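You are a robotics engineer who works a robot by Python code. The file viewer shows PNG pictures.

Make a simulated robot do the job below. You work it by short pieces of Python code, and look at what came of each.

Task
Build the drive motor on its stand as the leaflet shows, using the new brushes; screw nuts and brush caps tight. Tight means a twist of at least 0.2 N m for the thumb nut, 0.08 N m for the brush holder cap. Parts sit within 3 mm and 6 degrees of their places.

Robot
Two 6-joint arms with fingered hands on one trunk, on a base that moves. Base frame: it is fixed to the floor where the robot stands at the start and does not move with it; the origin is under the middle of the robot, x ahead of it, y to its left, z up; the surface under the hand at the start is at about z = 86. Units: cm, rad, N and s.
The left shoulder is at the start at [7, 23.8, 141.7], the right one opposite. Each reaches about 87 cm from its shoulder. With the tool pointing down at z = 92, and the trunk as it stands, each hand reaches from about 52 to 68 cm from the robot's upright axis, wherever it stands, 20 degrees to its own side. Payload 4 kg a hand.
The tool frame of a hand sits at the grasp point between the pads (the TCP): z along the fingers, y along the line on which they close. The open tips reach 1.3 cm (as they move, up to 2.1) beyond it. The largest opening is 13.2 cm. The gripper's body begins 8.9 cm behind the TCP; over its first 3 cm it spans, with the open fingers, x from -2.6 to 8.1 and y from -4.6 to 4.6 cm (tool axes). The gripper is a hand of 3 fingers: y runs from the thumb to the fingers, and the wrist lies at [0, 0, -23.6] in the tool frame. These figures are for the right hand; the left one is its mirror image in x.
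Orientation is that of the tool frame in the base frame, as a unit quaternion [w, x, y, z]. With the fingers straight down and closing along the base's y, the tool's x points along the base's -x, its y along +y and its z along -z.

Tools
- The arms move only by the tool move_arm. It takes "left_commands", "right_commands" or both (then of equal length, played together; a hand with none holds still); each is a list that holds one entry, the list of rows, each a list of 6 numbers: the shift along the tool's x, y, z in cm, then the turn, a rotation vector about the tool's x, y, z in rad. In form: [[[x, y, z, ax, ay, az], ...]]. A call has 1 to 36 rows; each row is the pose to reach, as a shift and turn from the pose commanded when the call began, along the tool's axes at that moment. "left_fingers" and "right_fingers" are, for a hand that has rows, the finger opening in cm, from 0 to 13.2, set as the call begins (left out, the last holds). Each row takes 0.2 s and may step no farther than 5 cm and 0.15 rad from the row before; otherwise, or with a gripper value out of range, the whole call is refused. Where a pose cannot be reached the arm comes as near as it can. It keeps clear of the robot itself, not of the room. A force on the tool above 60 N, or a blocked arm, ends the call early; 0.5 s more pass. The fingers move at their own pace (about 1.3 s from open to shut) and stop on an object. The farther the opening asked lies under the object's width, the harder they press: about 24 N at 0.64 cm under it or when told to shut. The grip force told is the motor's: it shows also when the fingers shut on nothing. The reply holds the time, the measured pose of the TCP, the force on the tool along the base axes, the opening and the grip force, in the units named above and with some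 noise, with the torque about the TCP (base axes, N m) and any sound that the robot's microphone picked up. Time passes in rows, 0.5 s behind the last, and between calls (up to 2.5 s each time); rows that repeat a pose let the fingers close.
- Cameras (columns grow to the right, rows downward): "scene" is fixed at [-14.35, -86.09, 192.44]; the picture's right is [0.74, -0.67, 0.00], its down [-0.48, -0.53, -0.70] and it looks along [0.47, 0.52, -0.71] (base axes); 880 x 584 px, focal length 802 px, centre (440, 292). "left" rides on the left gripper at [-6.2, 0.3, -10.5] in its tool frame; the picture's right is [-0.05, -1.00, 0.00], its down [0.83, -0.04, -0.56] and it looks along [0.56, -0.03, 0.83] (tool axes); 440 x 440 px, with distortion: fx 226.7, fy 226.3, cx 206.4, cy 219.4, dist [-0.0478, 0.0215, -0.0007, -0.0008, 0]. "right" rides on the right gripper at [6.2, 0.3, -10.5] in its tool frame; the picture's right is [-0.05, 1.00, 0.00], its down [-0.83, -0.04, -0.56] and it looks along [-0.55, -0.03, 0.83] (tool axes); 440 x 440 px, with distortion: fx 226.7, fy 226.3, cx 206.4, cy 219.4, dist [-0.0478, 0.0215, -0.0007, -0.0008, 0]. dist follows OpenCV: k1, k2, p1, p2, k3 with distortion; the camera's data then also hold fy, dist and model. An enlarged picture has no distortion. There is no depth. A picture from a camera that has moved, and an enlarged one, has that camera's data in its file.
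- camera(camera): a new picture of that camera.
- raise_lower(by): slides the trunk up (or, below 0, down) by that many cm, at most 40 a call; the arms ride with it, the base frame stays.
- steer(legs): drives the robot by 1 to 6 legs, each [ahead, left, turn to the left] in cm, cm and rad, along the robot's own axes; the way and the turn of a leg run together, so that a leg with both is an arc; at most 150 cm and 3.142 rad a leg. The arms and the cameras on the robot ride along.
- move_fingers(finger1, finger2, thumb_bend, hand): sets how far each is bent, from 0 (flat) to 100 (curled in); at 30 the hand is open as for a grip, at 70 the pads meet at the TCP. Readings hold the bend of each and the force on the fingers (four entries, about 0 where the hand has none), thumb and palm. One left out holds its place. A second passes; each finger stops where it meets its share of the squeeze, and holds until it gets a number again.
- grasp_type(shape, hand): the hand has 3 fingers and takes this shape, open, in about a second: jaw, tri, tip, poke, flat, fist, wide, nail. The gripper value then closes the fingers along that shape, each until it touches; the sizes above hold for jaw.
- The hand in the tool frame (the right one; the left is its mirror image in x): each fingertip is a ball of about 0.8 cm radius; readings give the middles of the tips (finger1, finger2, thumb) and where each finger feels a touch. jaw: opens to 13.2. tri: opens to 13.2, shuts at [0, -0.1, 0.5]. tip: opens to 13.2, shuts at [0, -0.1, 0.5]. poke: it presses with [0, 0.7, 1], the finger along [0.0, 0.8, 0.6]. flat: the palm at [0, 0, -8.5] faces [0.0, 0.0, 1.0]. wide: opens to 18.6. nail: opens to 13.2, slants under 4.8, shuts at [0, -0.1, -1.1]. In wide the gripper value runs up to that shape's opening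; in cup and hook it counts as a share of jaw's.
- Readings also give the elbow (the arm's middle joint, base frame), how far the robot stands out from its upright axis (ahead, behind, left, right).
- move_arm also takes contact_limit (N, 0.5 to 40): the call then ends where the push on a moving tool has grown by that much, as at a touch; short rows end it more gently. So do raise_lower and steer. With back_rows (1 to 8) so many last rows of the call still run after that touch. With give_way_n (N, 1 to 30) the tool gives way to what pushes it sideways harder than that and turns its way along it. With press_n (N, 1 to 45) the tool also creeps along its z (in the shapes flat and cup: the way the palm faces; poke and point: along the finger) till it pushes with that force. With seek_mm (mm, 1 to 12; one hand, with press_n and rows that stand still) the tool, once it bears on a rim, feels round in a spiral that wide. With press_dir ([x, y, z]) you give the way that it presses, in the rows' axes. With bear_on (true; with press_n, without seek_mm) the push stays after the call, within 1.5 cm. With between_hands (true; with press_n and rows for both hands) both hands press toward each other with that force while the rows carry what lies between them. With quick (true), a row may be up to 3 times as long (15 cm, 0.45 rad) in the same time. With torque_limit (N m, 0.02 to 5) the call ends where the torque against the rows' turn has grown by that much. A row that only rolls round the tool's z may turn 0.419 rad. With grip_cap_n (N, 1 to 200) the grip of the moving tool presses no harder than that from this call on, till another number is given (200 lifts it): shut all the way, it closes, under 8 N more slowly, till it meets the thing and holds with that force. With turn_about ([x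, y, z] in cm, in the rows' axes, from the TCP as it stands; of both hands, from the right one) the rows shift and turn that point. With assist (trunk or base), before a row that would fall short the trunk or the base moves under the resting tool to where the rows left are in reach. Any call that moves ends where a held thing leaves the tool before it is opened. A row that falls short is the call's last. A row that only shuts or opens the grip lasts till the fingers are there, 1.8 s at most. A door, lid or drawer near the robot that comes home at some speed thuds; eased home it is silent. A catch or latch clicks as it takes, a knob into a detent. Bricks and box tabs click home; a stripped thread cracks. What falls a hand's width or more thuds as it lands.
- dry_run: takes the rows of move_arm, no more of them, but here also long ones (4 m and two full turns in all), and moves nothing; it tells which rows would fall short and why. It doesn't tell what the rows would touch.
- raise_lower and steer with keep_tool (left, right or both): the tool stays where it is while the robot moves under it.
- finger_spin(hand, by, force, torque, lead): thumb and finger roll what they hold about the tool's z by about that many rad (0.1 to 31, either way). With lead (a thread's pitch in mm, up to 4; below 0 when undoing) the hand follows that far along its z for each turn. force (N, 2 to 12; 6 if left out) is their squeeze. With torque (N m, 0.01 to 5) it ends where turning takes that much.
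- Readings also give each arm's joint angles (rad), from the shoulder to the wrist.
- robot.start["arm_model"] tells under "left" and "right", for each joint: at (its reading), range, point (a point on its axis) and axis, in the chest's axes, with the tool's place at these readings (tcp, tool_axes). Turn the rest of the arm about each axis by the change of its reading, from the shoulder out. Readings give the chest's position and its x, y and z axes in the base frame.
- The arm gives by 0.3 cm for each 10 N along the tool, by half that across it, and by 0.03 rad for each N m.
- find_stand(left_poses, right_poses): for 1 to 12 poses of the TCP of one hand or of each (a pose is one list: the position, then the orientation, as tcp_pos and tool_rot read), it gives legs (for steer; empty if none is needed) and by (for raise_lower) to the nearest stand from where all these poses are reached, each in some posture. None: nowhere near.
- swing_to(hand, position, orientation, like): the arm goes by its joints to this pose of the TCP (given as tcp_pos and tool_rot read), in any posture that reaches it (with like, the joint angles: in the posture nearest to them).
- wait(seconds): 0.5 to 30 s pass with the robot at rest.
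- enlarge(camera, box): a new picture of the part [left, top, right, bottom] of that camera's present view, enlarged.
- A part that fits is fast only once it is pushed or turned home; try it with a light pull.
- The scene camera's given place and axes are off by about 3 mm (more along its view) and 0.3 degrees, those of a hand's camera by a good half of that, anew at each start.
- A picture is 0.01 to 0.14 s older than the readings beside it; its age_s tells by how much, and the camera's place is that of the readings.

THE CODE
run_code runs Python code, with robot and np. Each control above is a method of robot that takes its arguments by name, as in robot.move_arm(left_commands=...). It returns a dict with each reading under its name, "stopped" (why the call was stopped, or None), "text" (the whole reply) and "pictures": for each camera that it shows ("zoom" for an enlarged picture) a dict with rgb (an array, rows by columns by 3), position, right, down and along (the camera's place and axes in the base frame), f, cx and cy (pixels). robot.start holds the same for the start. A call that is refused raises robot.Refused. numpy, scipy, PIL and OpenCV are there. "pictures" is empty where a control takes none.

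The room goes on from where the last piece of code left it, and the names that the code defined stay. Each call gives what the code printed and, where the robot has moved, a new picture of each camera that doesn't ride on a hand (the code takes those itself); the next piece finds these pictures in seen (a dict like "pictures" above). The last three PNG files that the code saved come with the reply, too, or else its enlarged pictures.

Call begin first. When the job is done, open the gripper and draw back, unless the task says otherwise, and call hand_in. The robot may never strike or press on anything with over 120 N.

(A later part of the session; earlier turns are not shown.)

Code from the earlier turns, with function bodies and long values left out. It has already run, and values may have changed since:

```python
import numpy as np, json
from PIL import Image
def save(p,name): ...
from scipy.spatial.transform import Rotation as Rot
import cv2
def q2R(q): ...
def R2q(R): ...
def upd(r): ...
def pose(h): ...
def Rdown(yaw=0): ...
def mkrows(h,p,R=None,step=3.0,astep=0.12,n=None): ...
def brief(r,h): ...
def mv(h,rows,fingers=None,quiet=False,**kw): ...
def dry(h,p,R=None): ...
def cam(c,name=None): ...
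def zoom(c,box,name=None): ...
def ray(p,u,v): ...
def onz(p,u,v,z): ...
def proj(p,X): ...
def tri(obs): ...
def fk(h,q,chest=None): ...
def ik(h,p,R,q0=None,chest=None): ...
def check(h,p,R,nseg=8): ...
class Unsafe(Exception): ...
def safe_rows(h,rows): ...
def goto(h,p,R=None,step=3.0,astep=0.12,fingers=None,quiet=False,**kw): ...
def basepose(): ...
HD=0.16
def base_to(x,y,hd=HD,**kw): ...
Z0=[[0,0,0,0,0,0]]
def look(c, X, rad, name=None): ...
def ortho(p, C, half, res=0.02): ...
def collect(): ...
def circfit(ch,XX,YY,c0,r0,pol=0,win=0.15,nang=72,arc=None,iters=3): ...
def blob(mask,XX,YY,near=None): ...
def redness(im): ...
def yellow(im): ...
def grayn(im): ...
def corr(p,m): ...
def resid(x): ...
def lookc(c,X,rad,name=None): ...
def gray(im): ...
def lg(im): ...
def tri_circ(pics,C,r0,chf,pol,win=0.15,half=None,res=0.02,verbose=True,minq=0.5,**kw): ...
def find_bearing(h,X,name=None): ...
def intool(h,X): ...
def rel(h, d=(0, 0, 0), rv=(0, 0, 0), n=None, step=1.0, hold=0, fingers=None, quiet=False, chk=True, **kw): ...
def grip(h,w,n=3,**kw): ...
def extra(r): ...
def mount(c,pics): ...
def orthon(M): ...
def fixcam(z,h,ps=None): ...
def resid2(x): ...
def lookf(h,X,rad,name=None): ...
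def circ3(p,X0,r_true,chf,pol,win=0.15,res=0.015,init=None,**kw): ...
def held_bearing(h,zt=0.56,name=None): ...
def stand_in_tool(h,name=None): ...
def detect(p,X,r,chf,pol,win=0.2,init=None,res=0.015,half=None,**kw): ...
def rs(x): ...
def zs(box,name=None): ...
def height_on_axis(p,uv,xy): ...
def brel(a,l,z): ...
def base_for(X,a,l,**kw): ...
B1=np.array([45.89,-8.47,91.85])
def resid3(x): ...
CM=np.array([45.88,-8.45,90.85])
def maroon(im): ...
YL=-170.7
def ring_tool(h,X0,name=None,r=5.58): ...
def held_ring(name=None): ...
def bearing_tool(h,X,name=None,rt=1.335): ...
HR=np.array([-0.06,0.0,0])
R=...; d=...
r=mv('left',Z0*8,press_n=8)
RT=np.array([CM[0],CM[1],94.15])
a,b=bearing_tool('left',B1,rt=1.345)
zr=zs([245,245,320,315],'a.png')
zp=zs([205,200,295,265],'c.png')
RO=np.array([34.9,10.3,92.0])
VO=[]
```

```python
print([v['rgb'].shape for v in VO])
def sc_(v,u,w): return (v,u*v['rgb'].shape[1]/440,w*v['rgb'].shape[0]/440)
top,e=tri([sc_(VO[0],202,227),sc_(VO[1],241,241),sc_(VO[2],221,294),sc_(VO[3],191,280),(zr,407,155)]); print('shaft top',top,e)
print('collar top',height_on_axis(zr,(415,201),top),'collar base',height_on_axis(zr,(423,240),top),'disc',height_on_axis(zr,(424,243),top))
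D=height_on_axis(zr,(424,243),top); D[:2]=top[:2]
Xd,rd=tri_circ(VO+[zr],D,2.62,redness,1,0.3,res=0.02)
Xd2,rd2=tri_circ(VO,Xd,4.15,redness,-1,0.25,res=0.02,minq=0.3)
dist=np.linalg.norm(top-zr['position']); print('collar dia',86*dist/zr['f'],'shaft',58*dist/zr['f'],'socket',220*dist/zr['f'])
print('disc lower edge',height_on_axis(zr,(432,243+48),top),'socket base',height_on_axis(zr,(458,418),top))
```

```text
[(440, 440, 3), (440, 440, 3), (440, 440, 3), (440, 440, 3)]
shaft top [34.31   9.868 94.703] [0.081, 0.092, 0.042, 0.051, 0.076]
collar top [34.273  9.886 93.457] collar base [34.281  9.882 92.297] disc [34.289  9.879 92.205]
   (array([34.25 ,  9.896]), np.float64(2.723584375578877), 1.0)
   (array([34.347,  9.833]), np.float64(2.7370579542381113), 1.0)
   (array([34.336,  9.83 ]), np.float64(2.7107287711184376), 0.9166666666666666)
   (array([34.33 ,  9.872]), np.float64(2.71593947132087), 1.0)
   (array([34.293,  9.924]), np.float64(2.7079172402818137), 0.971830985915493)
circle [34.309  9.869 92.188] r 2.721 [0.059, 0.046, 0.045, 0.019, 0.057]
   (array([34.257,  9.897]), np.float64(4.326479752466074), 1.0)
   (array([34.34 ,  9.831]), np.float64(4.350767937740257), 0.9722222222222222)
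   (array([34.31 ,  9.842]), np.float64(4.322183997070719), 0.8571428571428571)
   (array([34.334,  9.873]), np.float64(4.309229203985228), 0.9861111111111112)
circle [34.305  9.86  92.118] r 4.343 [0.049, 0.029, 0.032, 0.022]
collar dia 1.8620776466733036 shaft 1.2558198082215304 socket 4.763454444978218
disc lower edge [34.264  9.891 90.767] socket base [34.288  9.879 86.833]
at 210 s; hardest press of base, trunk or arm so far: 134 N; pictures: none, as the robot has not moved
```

```python
RO=np.array([34.31,9.86,92.19])
goto('left',[RO[0],RO[1],99],Rdown(-50),astep=0.14,quiet=True)
goto('left',[RO[0],RO[1],98],Rdown(YL),astep=0.14)
upd(robot.grasp_type(shape='tip',hand='left')); grip('left',3.4,n=6)
def disc_tool(h,X,name=None):
    z=lookf(h,X,5.2,name); c,c3,r,q=circ3(z,X,2.72,redness,1,0.3,res=0.02,nang=144)
    c_,c3_,r_,q_=circ3(z,X,4.33,redness,-1,0.3,res=0.02,nang=144)
    print('disc',c,intool(h,c),'by size',intool(h,c3),'r %.3f q %.2f'%(r,q),'| outer',intool(h,c_),'r %.3f q %.2f'%(r_,q_)); return intool(h,c),intool(h,c3)
GT=np.array([0,0.2,0])
goto('left',RO+Rdown(YL)@-GT+[0,0,3.2],Rdown(YL),step=1)
for i in range(3):
    a,b=disc_tool('left',RO); d=(a+b)/2-GT
    if np.hypot(*d[:2])<0.07: break
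    p,R=pose('left'); rel('left',R@np.array([d[0],d[1],0])*0.7)
r=rel('left',[0,0,-2.0],step=0.12,contact_limit=2); print(r.get('left_touch'))
a,b=disc_tool('left',RO,'a.png'); zs([245,235,320,305],'b.png')
```

```text
left t 217.5 pos [34.35, 9.86, 98.01] rot [0.001, 0.997, 0.079, 0.002] F [-0.3, 0.2, -0.1] T [-0.01, -0.03, 0.03] w 13.22 g 0.0 stopped None
left t 221.8 pos [34.36, 9.85, 98.03] rot [0.001, 0.997, 0.081, 0.002] F [-0.6, -1.0, 0.0] T [0.02, 0.0, 0.0] w 3.49 g 0.2 stopped None
   tips [[-1.32, 2.49, 0.56], [1.16, 2.55, 0.54], [0.0, -2.62, 0.43]] ff [0.1, 0.0, 0.0, 0.1, 0.0, 0.0]
left t 222.9 pos [34.39, 9.93, 95.26] rot [0.001, 0.997, 0.081, 0.002] F [-0.7, 1.1, 0.4] T [0.0, -0.03, 0.0] w 3.49 g 0.2 stopped None
disc [34.466  9.797 92.19 ] [0.042 0.136 3.071] by size [-0.015  0.136  2.942] r 2.746 q 0.74 | outer [0.055 0.133 3.071] r 4.358 q 0.85
left t 226.3 pos [34.1, 10.06, 93.99] rot [0.001, 0.997, 0.081, 0.001] F [0.4, 0.0, 0.4] T [-0.02, 0.02, 0.05] w 3.49 g 0.1 stopped stopped in row 15 (left hand): the force on the tool changed by as much as was asked; the commanded pose now lies on the row's line, as far along as the tool got
   | stopped in row 15 (left hand): the force on the tool changed by as much as was asked; the commanded pose now lies on the row's line, as far along as the tool got
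None
disc [34.337  9.918 92.19 ] [0.208 0.175 1.801] by size [0.041 0.174 1.471] r 2.794 q 0.67 | outer [0.198 0.169 1.801] r 4.410 q 0.82
at 226 s; hardest press of base, trunk or arm so far: 134 N; pictures: scene, a.png, b.png
```

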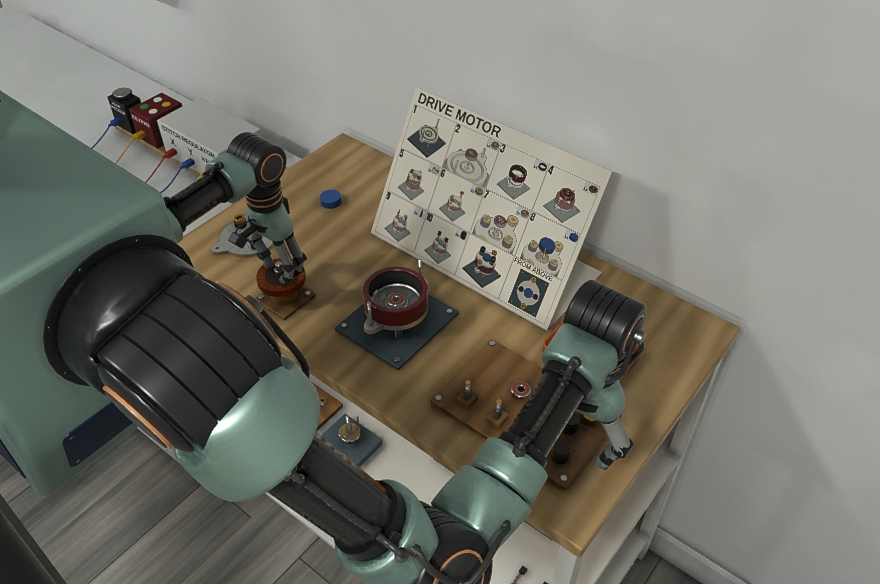

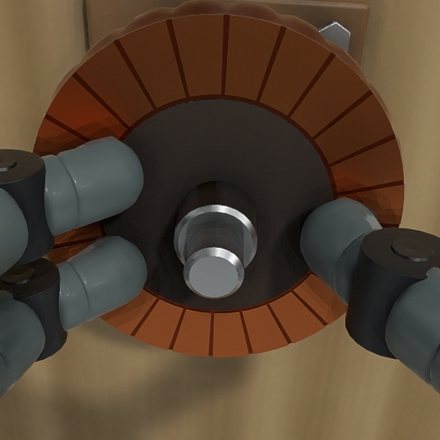

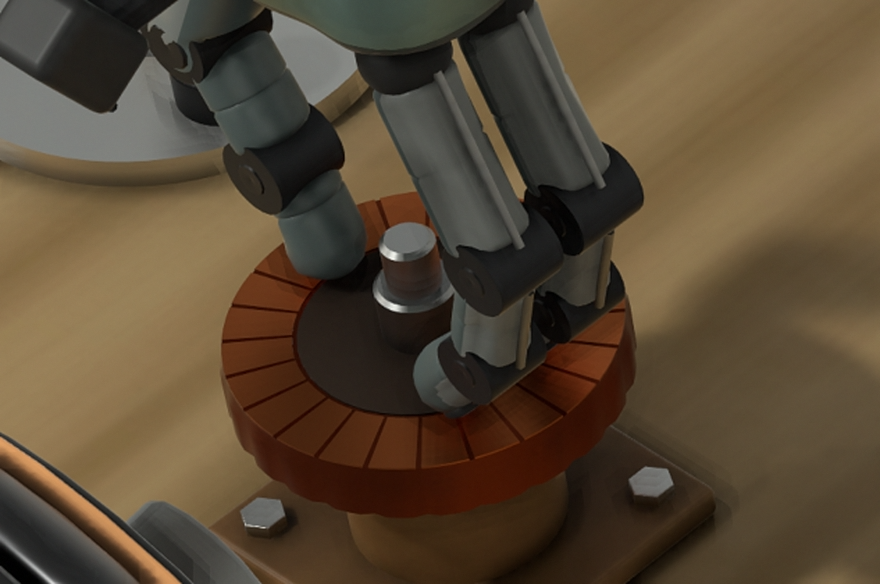

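```python
r=grip('left',0,n=4,grip_cap_n=24); print(r.get('left_touch'))
a,b=disc_tool('left',RO)
r=rel('left',[0,0,1.0],step=0.2); r=upd(robot.wait(seconds=1)); print(r['left_mean force'],r['left_wrist_torque'],r['left_finger forces'],r.get('left_touch'),r['left_fingertips'])
def held_disc(name=None,zt=1.55):
    p,R=pose('left'); return disc_tool('left',p+R@np.array([0,0.2,zt]),name)
held_disc('a.png'); zs([245,235,320,305],'b.png')
```

```text
left t 229.0 pos [34.34, 9.94, 93.89] rot [0.001, 0.997, 0.081, 0.001] F [-0.3, 0.3, -0.4] T [0.03, 0.02, 0.0] w 0.89 g 21.4 stopped None
   tips [[-1.19, 0.89, 0.44], [1.26, 1.15, 0.5], [-0.02, -1.37, 0.31]] ff [9.4, 9.4, 0.0, 0.0, 17.6, 0.0]
[[-0.66, 0.68, 0.5], [0.7, 0.94, 0.5], [0.12, -0.76, 0.38]]
disc [34.566  9.702 92.19 ] [0.181 0.268 1.701] by size [0.049 0.265 1.44 ] r 2.779 q 0.73 | outer [0.172 0.261 1.701] r 4.386 q 0.81
left t 230.5 pos [34.25, 10.16, 94.77] rot [0.001, 0.997, 0.081, 0.001] F [0.6, 0.1, -4.8] T [-0.04, 0.05, 0.0] w 0.9 g 23.8 stopped None
[-0.2, -0.33, -5.09] [-0.01, -0.01, -0.01] [12.1, 11.4, 0.0, 0.0, 18.9, 0.1] [[-0.67, 0.6, 0.44], [0.72, 0.89, 0.54], [0.12, -0.62, 0.28]] [[-1.24, 0.94, 0.45], [1.26, 1.15, 0.5], [-0.05, -1.18, 0.34]]
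disc [34.391  9.887 93.2  ] [0.074 0.276 1.55 ] by size [0.051 0.276 1.505] r 2.730 q 0.70 | outer [0.065 0.256 1.55 ] r 4.319 q 0.76
at 232 s; hardest press of base, trunk or arm so far: 134 N; pictures: scene, a.png, b.png
```

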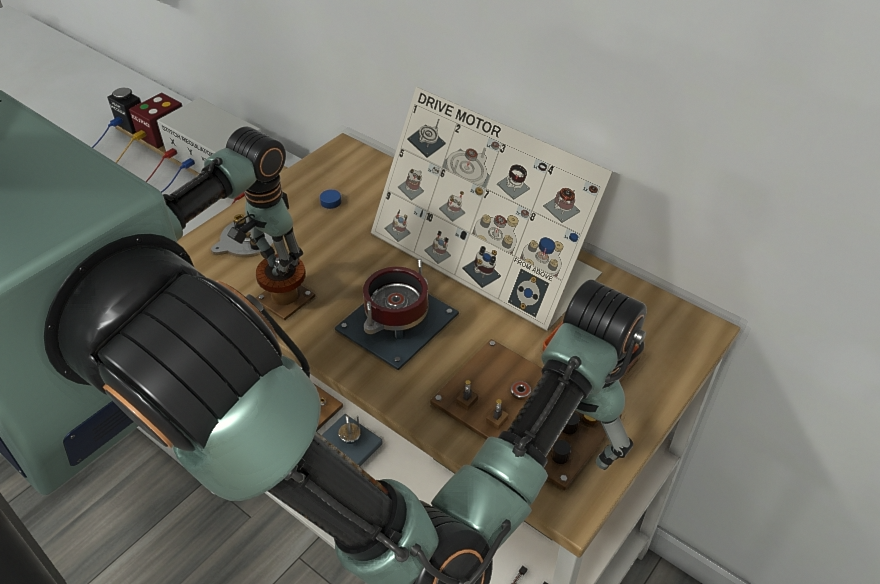

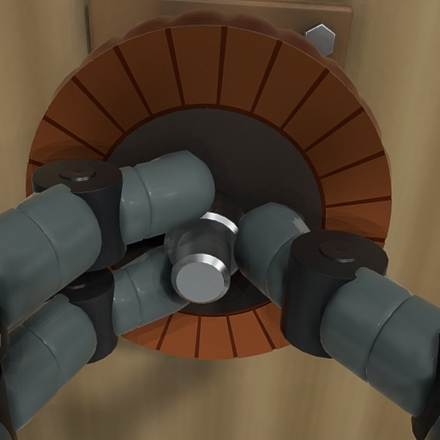

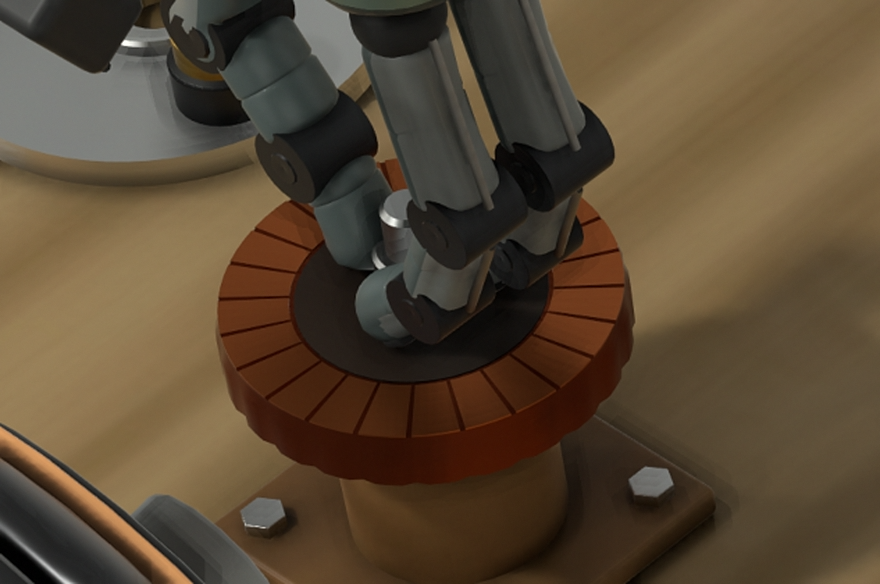

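```python
r=rel('left',[0,0,4.5],step=0.4); r=upd(robot.wait(seconds=1)); print(r['left_mean force'],r['left_wrist_torque'],r['left_finger forces'],r.get('left_touch'),r['left_fingertips'])
held_disc('a.png'); zq=zs([240,215,330,305],'b.png')
```

```text
left t 234.4 pos [34.23, 9.95, 99.34] rot [0.001, 0.997, 0.081, 0.002] F [0.4, -0.1, -5.2] T [-0.01, 0.02, 0.03] w 0.9 g 23.8 stopped None
[-0.09, 0.03, -5.11] [0.02, 0.02, 0.01] [11.8, 12.1, 0.0, 0.0, 19.1, 0.1] [[-0.73, 0.64, 0.53], [0.7, 0.88, 0.43], [0.1, -0.7, 0.29]] [[-1.24, 0.95, 0.52], [1.26, 1.15, 0.5], [-0.05, -1.18, 0.34]]
disc [34.375  9.669 97.77 ] [0.098 0.278 1.55 ] by size [0.051 0.277 1.457] r 2.741 q 0.67 | outer [0.103 0.248 1.55 ] r 4.330 q 0.66
at 235 s; hardest press of base, trunk or arm so far: 134 N; pictures: scene, a.png, b.png
```

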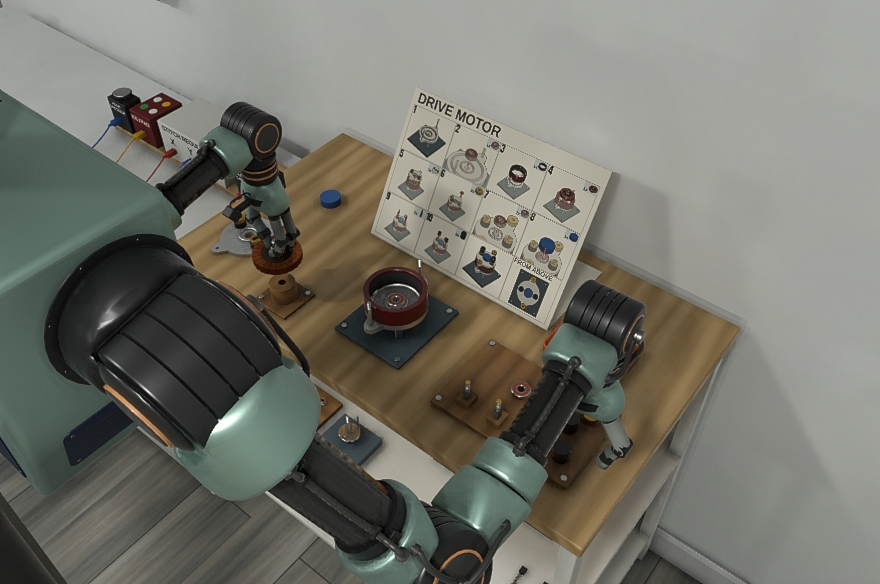

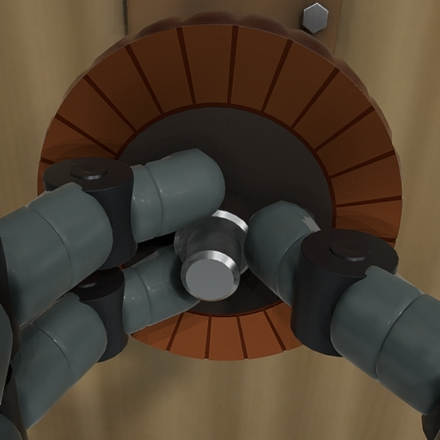

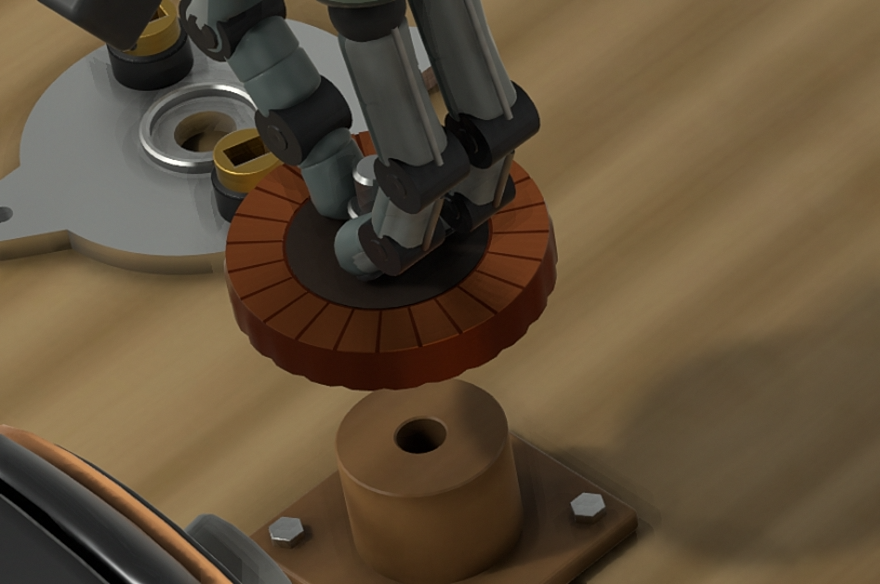

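```python
hx=np.array([np.cos(HD),np.sin(HD),0])
def Rside(tilt=35,yaw=95): return Rot.from_rotvec(hx*np.radians(tilt)).as_matrix()@Rdown(yaw)
for P in ([52,-16,101],[48,-16,101],[55,-16,100]):
  for yaw in (70,85,99):
    c=check('right',brel(*P),Rside(35,yaw)); print(P,yaw,c[-1],min(x[0][1] for x in c),max(x[1] for x in c))
```

```text
[52, -16, 101] 70 (array([ 0.357,  0.138,  0.   ,  1.316,  0.746, -1.681, -2.609]), 2.2612040257399892e-14) 0.13837847020176292 2.1454839021379004e-10
[52, -16, 101] 85 (array([ 0.357,  0.138,  0.   ,  1.316,  0.746, -1.681, -2.871]), 9.510452080676109e-14) 0.13836649707524185 1.4661121175582024e-10
[52, -16, 101] 99 (array([ 0.326,  0.131,  0.   ,  1.39 ,  0.721, -1.689, -3.002]), 1.9048364169633532) 0.13086340027454735 1.9048364169633532
[48, -16, 101] 70 (array([ 0.223,  0.159,  0.   ,  1.498,  0.775, -1.706, -2.562]), 3.8351420564808724e-14) 0.1591615786885049 3.143561557522642e-10
[48, -16, 101] 85 (array([ 0.223,  0.159,  0.   ,  1.498,  0.775, -1.706, -2.824]), 1.7381926981127337e-14) 0.15914793263427437 6.940719044293291e-11
[48, -16, 101] 99 (array([ 0.209,  0.156,  0.   ,  1.535,  0.763, -1.711, -3.002]), 1.1512374501460227) 0.15606392109643863 1.1512374501460227
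[55, -16, 100] 70 (array([ 0.467,  0.122,  0.   ,  1.121,  0.721, -1.623, -2.672]), 2.0771001424410248e-13) 0.12244012920084553 8.231307408369001e-11
[55, -16, 100] 85 (array([ 0.468,  0.122,  0.   ,  1.121,  0.721, -1.623, -2.934]), 3.210977509871971e-14) 0.12242950737830961 1.130625396197754e-10
[55, -16, 100] 99 (array([ 0.409,  0.108,  0.   ,  1.257,  0.675, -1.638, -3.002]), 2.852816249637288) 0.10769909070774723 2.852816249637288
at 235 s; hardest press of base, trunk or arm so far: 134 N; pictures: none, as the robot has not moved
```

```python
rel('left',[0,0,3],step=0.6,quiet=True)
upd(robot.grasp_type(shape='jaw',hand='right')); mv('right',Z0,13.2,quiet=True)
goto('right',brel(52,-16,102),Rside(35,85),step=2.5)
upd(robot.wait(seconds=1))
p,R=pose('left'); zq=lookf('right',p+[0,0,-3],7,'a.png'); cam('right','b.png')
```

```text
right t 241.3 pos [40.92, -32.66, 102.12] rot [0.164, -0.645, 0.702, 0.252] F [-0.3, -0.3, -0.2] T [-0.02, 0.02, -0.03] w 13.14 g 0.0 stopped None
at 242 s; hardest press of base, trunk or arm so far: 134 N; pictures: scene, a.png, b.png
```

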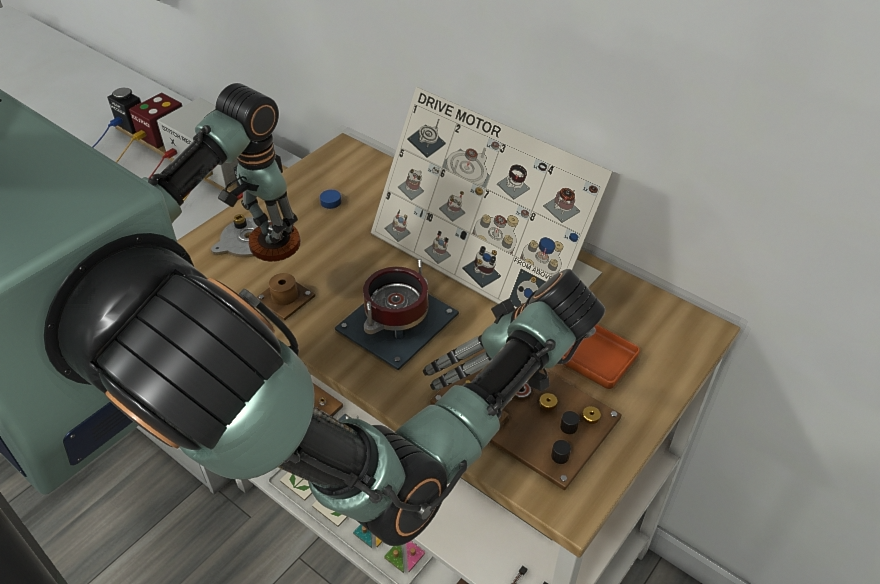

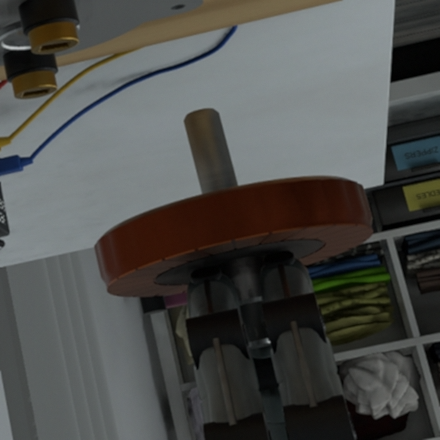

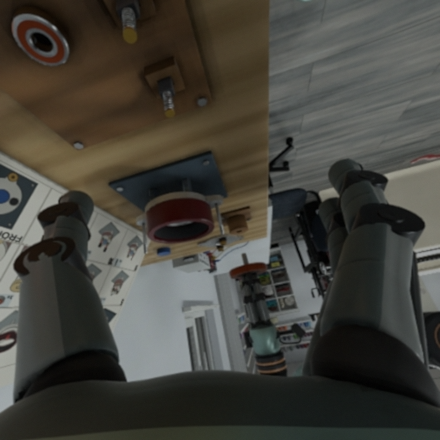

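```python
def side(p,C,half,res=0.025,grid=True,gain=1.0):
    C=np.array(C,float); n=int(2*half/res); g=(np.arange(n)-(n-1)/2)*res
    v=C-p['position']; v[2]=0; v/=np.linalg.norm(v); e=np.array([v[1],-v[0],0])
    Pts=C+g[None,:,None]*e+(-g)[:,None,None]*np.array([0,0,1.])
    uv=proj(p,Pts.reshape(-1,3)).astype(np.float32)
    im=cv2.remap(np.asarray(p['rgb']).astype(np.uint8),uv[:,0].reshape(n,n),uv[:,1].reshape(n,n),cv2.INTER_CUBIC)
    im=np.clip(im*gain,0,255).astype(np.uint8)
    if grid:
        for k in range(int(np.ceil(C[2]-half)),int(C[2]+half)+1):
            y=int(round((n-1)/2-(k-C[2])/res)); cv2.line(im,(0,y),(12,y),(0,255,0),1); cv2.putText(im,str(k),(14,y+4),0,0.4,(0,255,0),1)
        for y in range(0,n,12): im[y:y+2,n//2]=(0,255,0)
    return im,e
a,b=held_disc()
p,R=pose('left'); Cc=p+R@np.array([0.05,0.27,2.5])
im,e=side(zq,Cc,6,0.016,gain=1.6); Image.fromarray(im).save('a.png'); print(Cc,e,im.shape)
z=lookf('left',p,2.5); p,R=pose('left')
im=ortho(z,p+R@np.array([0.05,0.27,1.5-2.51]),1.5,0.005)[0]; cv2.circle(im,(300,300),100,(0,255,0),1); Image.fromarray(im).save('b.png')
```

```text
disc [ 34.398   9.894 100.83 ] [0.112 0.275 1.55 ] by size [0.036 0.273 1.401] r 2.754 q 0.70 | outer [0.113 0.243 1.55 ] r 4.336 q 0.72
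[34.338  9.887 99.881] [0.993 0.119 0.   ] (750, 750, 3)
at 242 s; hardest press of base, trunk or arm so far: 134 N; pictures: a.png, b.png
```

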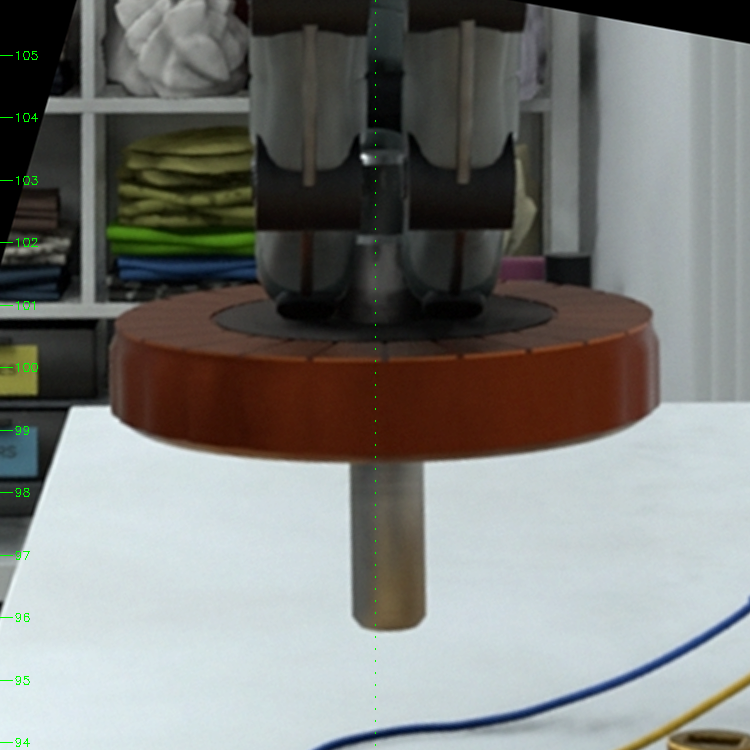

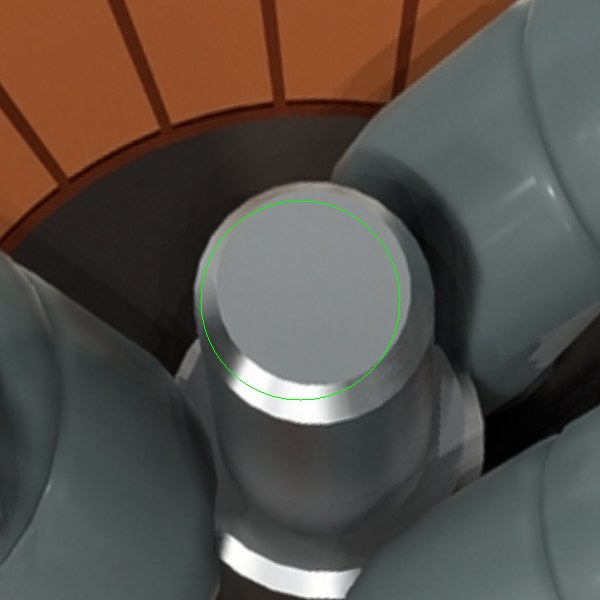

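```python
rel('left',[0,0,2.5],step=0.6)
base_for(CM,53,27)
p,R=pose('left'); rel('left',np.r_[(CM-(p+R@np.array([0.1,0.2,0])))[:2],0],step=0.6)
p,R=pose('left'); rel('left',[0,0,101.6-p[2]],step=0.6)
upd(robot.wait(seconds=1))
def rotor_state():
    p,R=pose('left'); X0=p+R@np.array([0.05,0.27,1.5])
    z=lookf('left',X0,5.2); c,c3,r,q=circ3(z,X0,2.72,redness,1,0.3,res=0.02,nang=144); c_,c3_,r_,q_=circ3(z,X0,4.33,redness,-1,0.3,res=0.02,nang=144)
    X1=p+R@np.array([0.1,0.33,1.5-2.51]); z=lookf('left',X1,2.0); c1,_,r1,q1=circ3(z,X1,0.485,lg,0,0.08,res=0.005)
    print('disc',intool('left',c),r,'outer',intool('left',c_),r_,'top',intool('left',c1),r1,q1)
rotor_state()
RT=np.array([CM[0],CM[1],94.25])
z=lookf('left',RT,8,'a.png')
zq=lookf('right',CM+[0,0,6],8); im,e=side(zq,CM+[0,0,6],7,0.018,gain=1.5); Image.fromarray(im).save('b.png')
```

```text
left t 244.2 pos [34.19, 10.04, 104.66] rot [0.001, 0.997, 0.081, 0.001] F [-0.3, 0.1, -4.9] T [0.01, 0.01, -0.01] w 0.89 g 23.8 stopped None
base [ -2.02  -43.66    0.153] [-2.66, -43.98, 0.152] stopped None L [45.14, -8.93, 104.89] R [51.59, -51.6, 102.0]
left t 247.9 pos [45.57, -8.23, 104.81] rot [-0.001, 0.997, 0.083, -0.001] F [0.9, 1.2, -5.4] T [0.01, 0.02, -0.02] w 0.88 g 24.1 stopped None
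left t 249.7 pos [45.54, -8.2, 101.64] rot [-0.001, 0.997, 0.083, -0.001] F [0.7, 1.0, -5.4] T [-0.01, 0.03, -0.03] w 0.88 g 24.0 stopped None
disc [0.085 0.272 1.5  ] 2.7382897835910143 outer [0.082 0.224 1.5  ] 4.309470990666078 top [ 0.121  0.359 -1.01 ] 0.5081944573491399 0.8805970149253731
at 251 s; hardest press of base, trunk or arm so far: 134 N; pictures: scene, a.png, b.png
```

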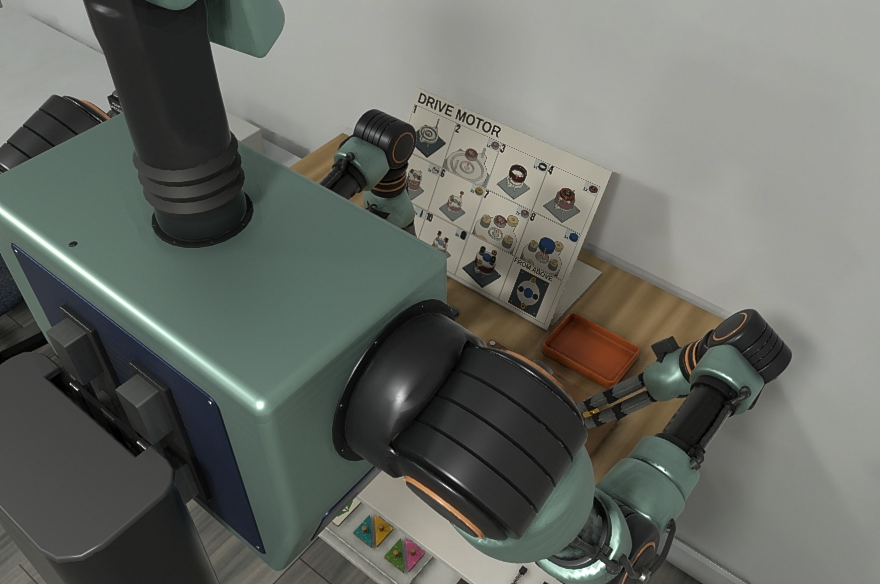

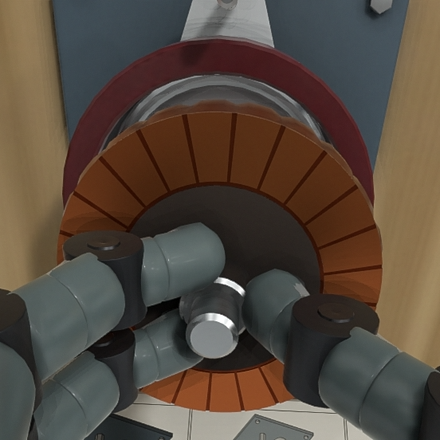

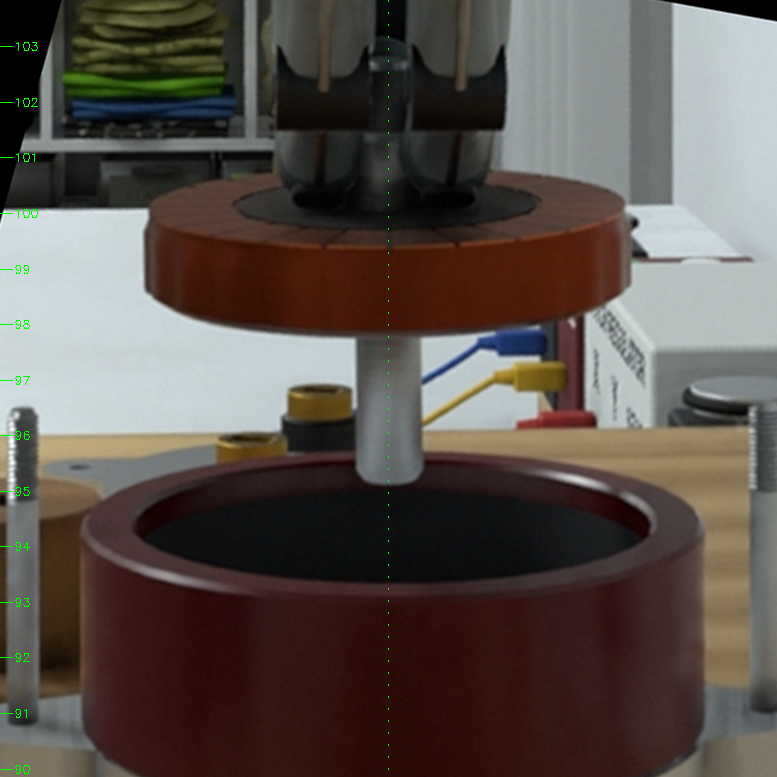

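```python
rel('left',[0,0,0],[-0.033,0,0],n=2)
TIP=np.array([0.12,0.09,6.4])
def ring_arc(name=None):
    z=lookf('left',RT,8,name); im,XX,YY=ortho(z,RT,6.5,0.025); o=circfit(maroon(im),XX,YY,RT,5.6,-1,0.35,nang=120,arc=(189-80,189+80))
    c=np.r_[o[0],RT[2]]; c3=z['position']+(c-z['position'])*5.6/o[1]; p,R=pose('left'); tip=p+R@TIP
    print('ring',c,o[1:],'size',c3,'tip',tip,'d',(c-tip),(c3-tip)); return c-tip,c3-tip
a,b=ring_arc()
rel('left',[0,0,-2.6],step=0.4,contact_limit=3)
a,b=ring_arc('a.png'); rotor_state()
zq=lookf('right',CM+[0,0,6],8); im,e=side(zq,CM+[0,0,6],7,0.018,gain=1.5); Image.fromarray(im).save('b.png')
```

```text
left t 251.7 pos [45.53, -8.22, 101.61] rot [0.014, 0.996, 0.083, -0.002] F [-0.8, 0.6, -4.8] T [0.05, 0.06, 0.04] w 0.88 g 23.4 stopped None
ring [45.79  -8.534 94.25 ] (np.float64(5.640153166321888), 0.9833333333333333) size [45.746 -8.538 94.378] tip [45.653 -8.47  95.214] d [ 0.137 -0.065 -0.964] [ 0.093 -0.069 -0.836]
left t 253.6 pos [45.58, -8.27, 98.98] rot [0.014, 0.996, 0.083, -0.002] F [-0.6, -0.2, -4.7] T [0.03, 0.02, -0.03] w 0.88 g 23.6 stopped None
ring [45.808 -8.586 94.25 ] (np.float64(5.637338535296881), 0.9833333333333333) size [45.767 -8.59  94.352] tip [45.703 -8.52  92.584] d [ 0.105 -0.067  1.666] [ 0.064 -0.07   1.767]
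disc [0.089 0.262 1.5  ] 2.7356565026355417 outer [0.092 0.256 1.499] 4.32199544817348 top [ 0.125  0.35  -1.01 ] 0.5088366334085882 0.8955223880597015
at 254 s; hardest press of base, trunk or arm so far: 134 N; pictures: scene, a.png, b.png
```

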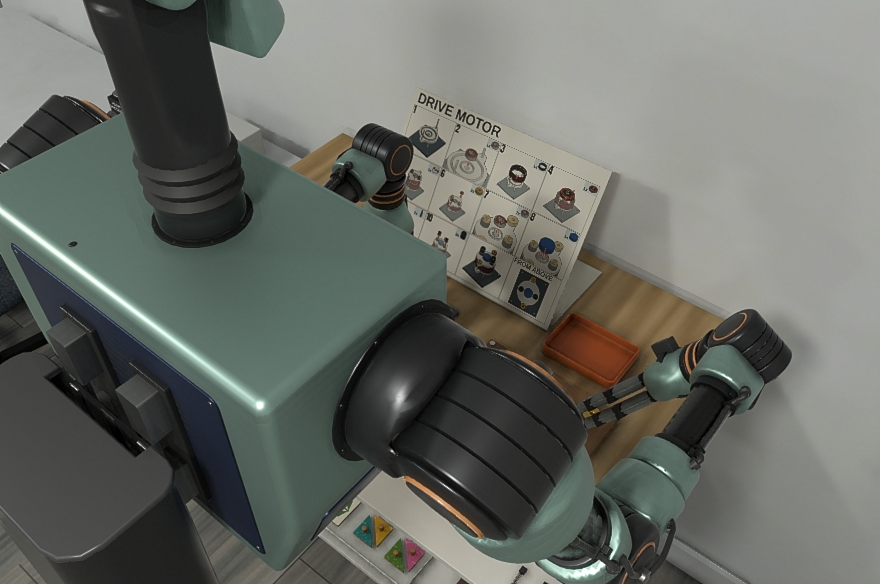

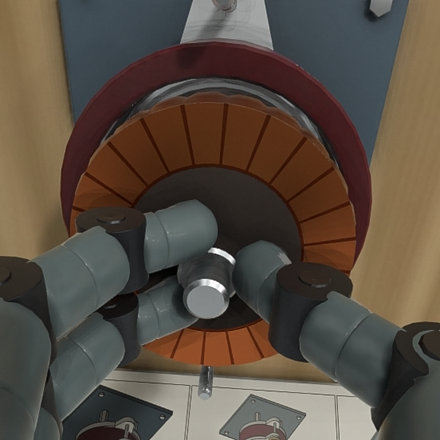

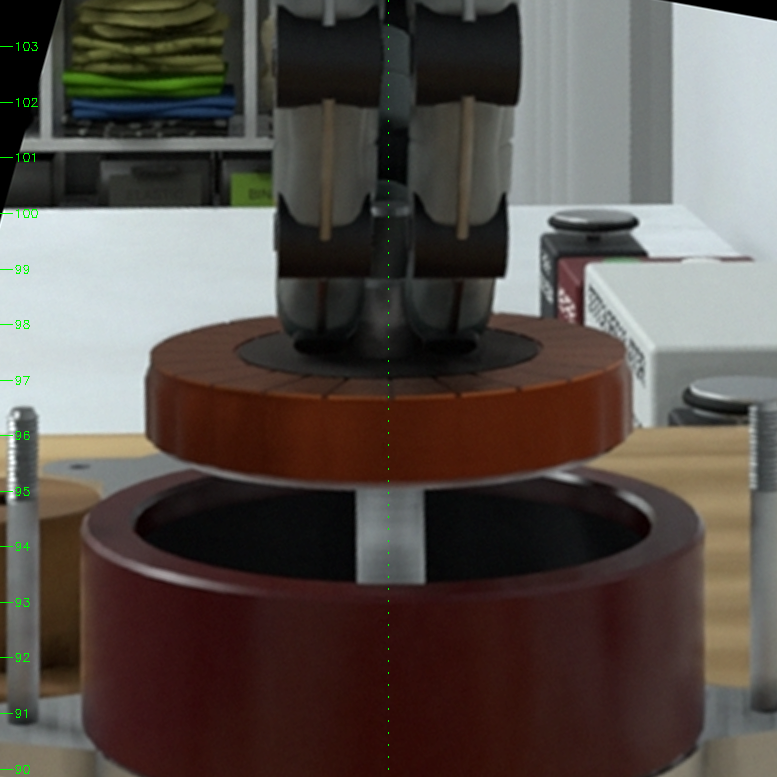

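```python
rel('left',[0.05,-0.06,-0.1])
a,b=ring_arc()
r=rel('left',[0,0,-2.0],step=0.1,contact_limit=4)
a,b=ring_arc('a.png'); rotor_state()
zq=lookf('right',CM+[0,0,6],8); im,e=side(zq,CM+[0,0,6],7,0.018,gain=1.5); Image.fromarray(im).save('b.png')
```

```text
left t 254.1 pos [45.55, -8.26, 98.93] rot [0.014, 0.996, 0.083, -0.002] F [0.4, -0.2, -5.2] T [0.04, -0.01, 0.01] w 0.88 g 23.7 stopped None
ring [45.797 -8.581 94.25 ] (np.float64(5.647185213537081), 1.0) size [45.746 -8.585 94.378] tip [45.673 -8.51  92.534] d [ 0.125 -0.071  1.716] [ 0.073 -0.076  1.844]
left t 258.4 pos [45.64, -8.28, 97.06] rot [0.014, 0.996, 0.083, -0.002] F [0.6, -0.2, -5.2] T [0.02, -0.01, 0.01] w 0.88 g 24.4 stopped None
ring [45.999 -8.587 94.25 ] (np.float64(5.718100115206083), 0.9833333333333333) size [45.869 -8.598 94.528] tip [45.763 -8.53  90.664] d [ 0.236 -0.057  3.586] [ 0.107 -0.068  3.863]
disc [0.111 0.274 1.5  ] 2.7529546696248315 outer [0.152 0.244 1.499] 4.379374068274786 top [ 0.112  0.338 -1.01 ] 0.5135676311103133 0.8823529411764706
at 258 s; hardest press of base, trunk or arm so far: 134 N; pictures: scene, a.png, b.png
```

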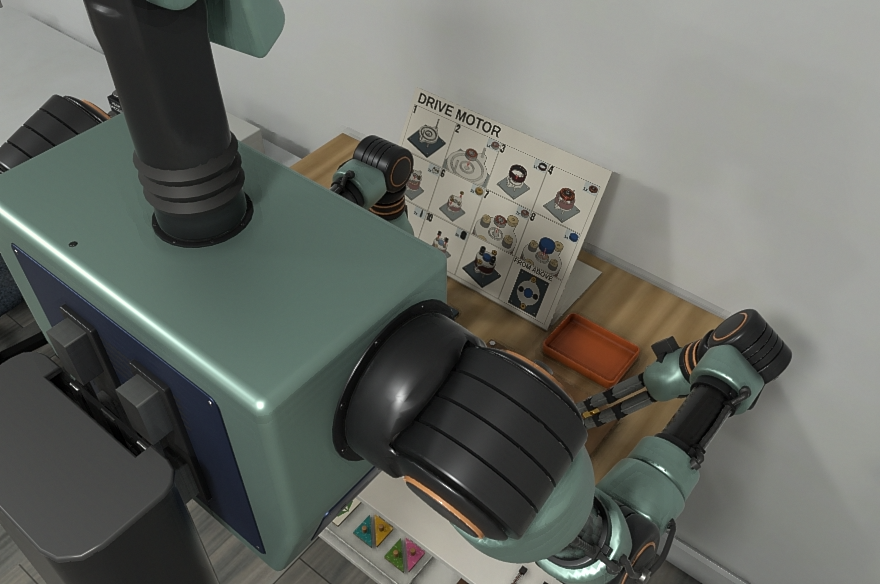

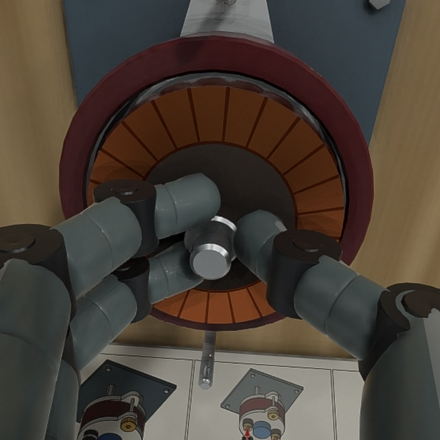

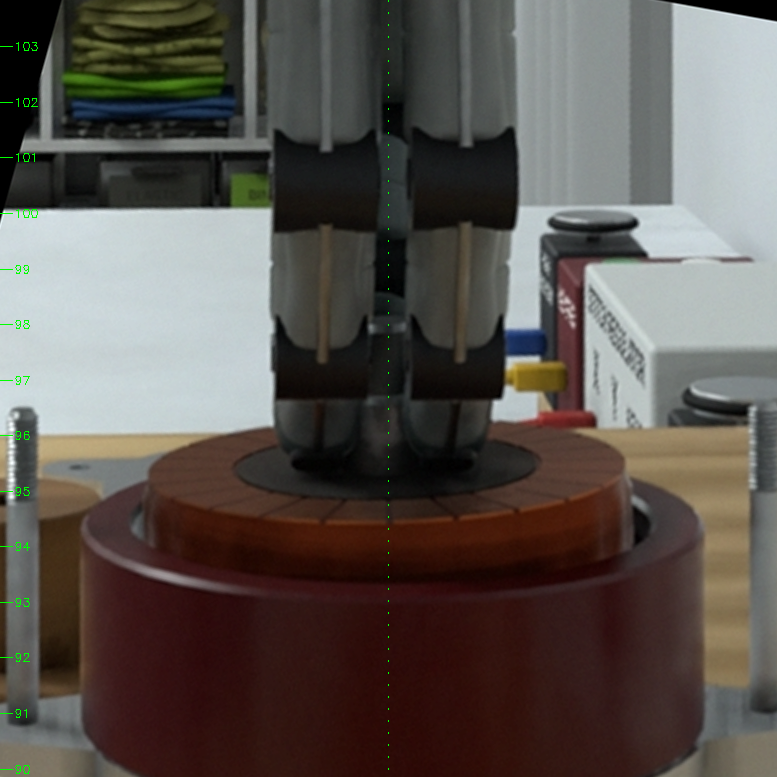

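```python
r=rel('left',[0.08,-0.03,-2.6],step=0.1,contact_limit=6)
r=mv('left',Z0*8,press_n=7)
a,b=ring_arc('a.png'); rotor_state()
zq=lookf('right',CM+[0,0,6],8); im,e=side(zq,CM+[0,0,6],7,0.018,gain=1.5); Image.fromarray(im).save('b.png')
```

```text
left t 263.0 pos [45.72, -8.22, 95.43] rot [0.014, 0.996, 0.083, -0.002] F [0.3, 0.3, -3.6] T [0.02, -0.02, 0.0] w 0.89 g 23.6 stopped stopped in row 20 (left hand): the force on the tool changed by as much as was asked; the commanded pose now lies on the row's line, as far along as the tool got
   | stopped in row 20 (left hand): the force on the tool changed by as much as was asked; the commanded pose now lies on the row's line, as far along as the tool got
left t 264.8 pos [45.74, -8.24, 95.41] rot [0.013, 0.996, 0.083, -0.001] F [1.2, 1.8, 2.2] T [0.08, 0.02, -0.05] w 0.9 g 24.1 stopped None
ring [45.986 -8.52  94.25 ] (np.float64(5.680936916455484), 0.9831932773109243) size [45.898 -8.528 94.418] tip [45.874 -8.476 89.014] d [ 0.112 -0.044  5.236] [ 0.024 -0.053  5.404]
disc [0.105 0.251 1.499] 2.7401255351784086 outer [0.145 0.242 1.499] 4.369361322577957 top [ 0.149  0.308 -1.011] 0.5027498262953529 0.890625
at 265 s; hardest press of base, trunk or arm so far: 134 N; pictures: scene, a.png, b.png
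```

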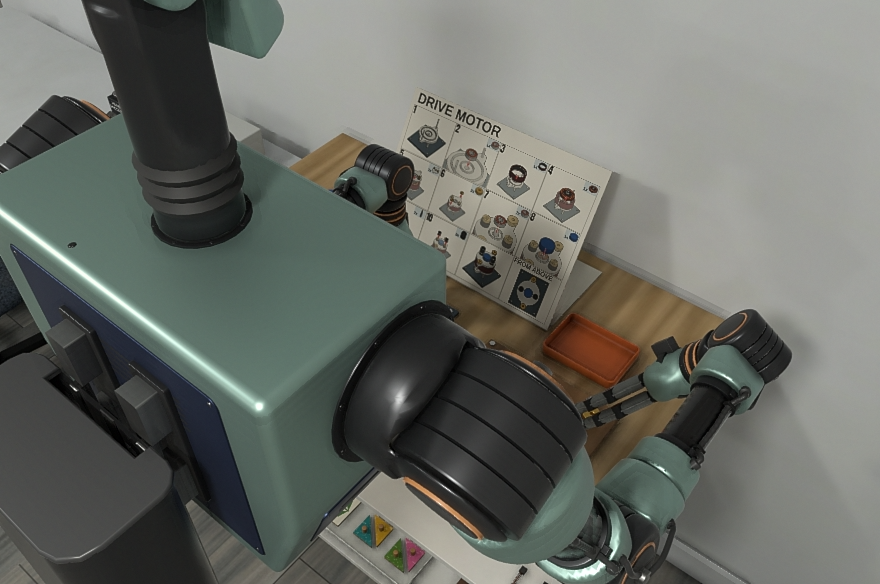

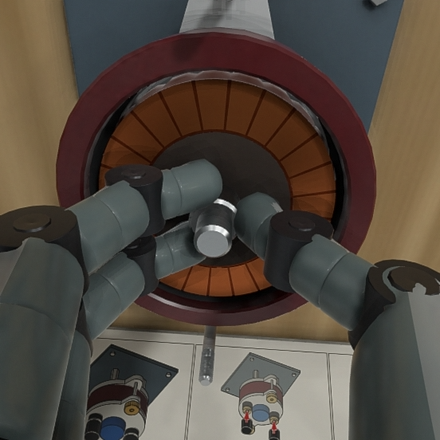

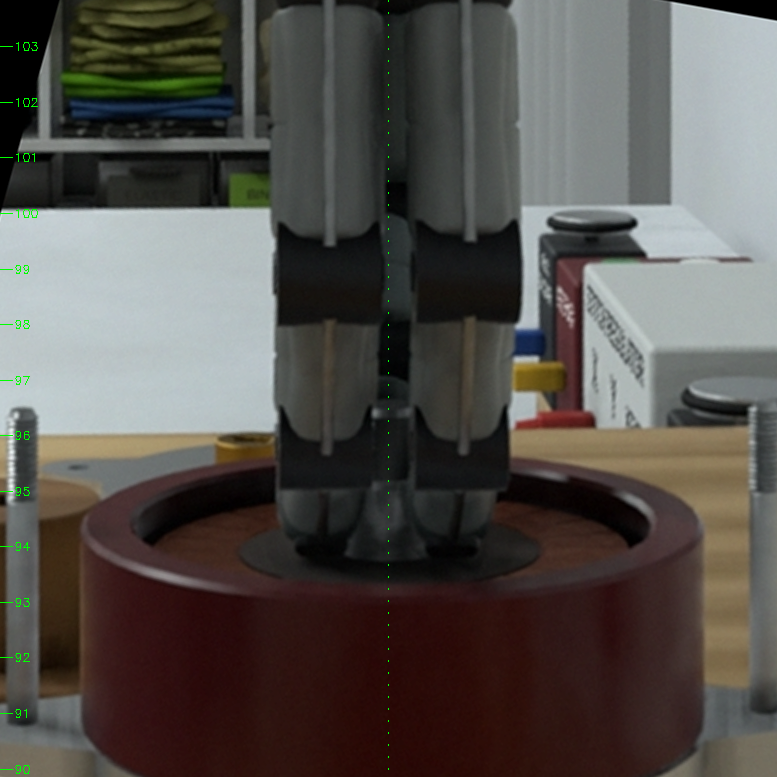

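```python
grip('left',3.2,n=4)
rel('left',[0,0,5],step=0.8)
goto('left',[CM[0],CM[1],103],Rdown(YL))
upd(robot.grasp_type(shape='jaw',hand='left')); grip('left',13.2)
a,b=disc_tool('left',np.array([CM[0],CM[1],93.9]),'a.png')
zq=lookf('right',CM+[0,0,3],8); im,e=side(zq,CM+[0,0,2],7,0.018,gain=1.5); Image.fromarray(im).save('b.png')
print('plate c',onz(zp,428,318,86.9),'hole',onz(zp,703,205,86.9),'towers',onz(zp,342,156,89.2),onz(zp,490,343,89.2))
```

```text
left t 267.3 pos [45.68, -8.23, 95.53] rot [0.013, 0.997, 0.082, -0.001] F [0.4, 0.2, 2.5] T [0.1, 0.01, 0.02] w 3.42 g 0.0 stopped None
   tips [[-1.27, 2.43, 0.55], [1.23, 2.42, 0.45], [0.02, -2.74, 0.5]] ff [0.0, 0.1, 0.0, 0.0, 2.5, 0.0]
left t 269.8 pos [45.67, -8.13, 100.28] rot [0.015, 0.996, 0.083, -0.002] F [0.6, -0.6, -0.3] T [-0.01, -0.01, -0.02] w 3.43 g 0.1 stopped None
left t 270.5 pos [45.78, -8.66, 102.8] rot [-0.001, 0.997, 0.083, 0.003] F [0.0, -0.2, 0.5] T [-0.03, 0.03, 0.01] w 3.43 g 0.1 stopped None
left t 272.1 pos [45.8, -8.61, 102.75] rot [0.0, 0.997, 0.083, 0.002] F [-0.7, 0.3, -0.6] T [-0.01, 0.02, 0.02] w 13.16 g 0.0 stopped None
   tips [[-1.16, 7.42, 0.54], [1.17, 7.35, 0.54], [-0.02, -7.5, 0.43]] ff [0.0, 0.1, 0.0, 0.0, 0.1, 0.1]
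disc [45.701 -8.547 93.9  ] [-0.123 -0.081  8.85 ] by size [-0.058 -0.084  9.061] r 2.691 q 0.99 | outer [-0.073 -0.074  8.85 ] r 4.318 q 0.80
plate c [38.42  28.396 86.9  ] hole [45.097 27.531 86.9  ] towers [38.826 31.798 89.2  ] [37.821 24.32  89.2  ]
at 272 s; hardest press of base, trunk or arm so far: 134 N; pictures: scene, a.png, b.png
```

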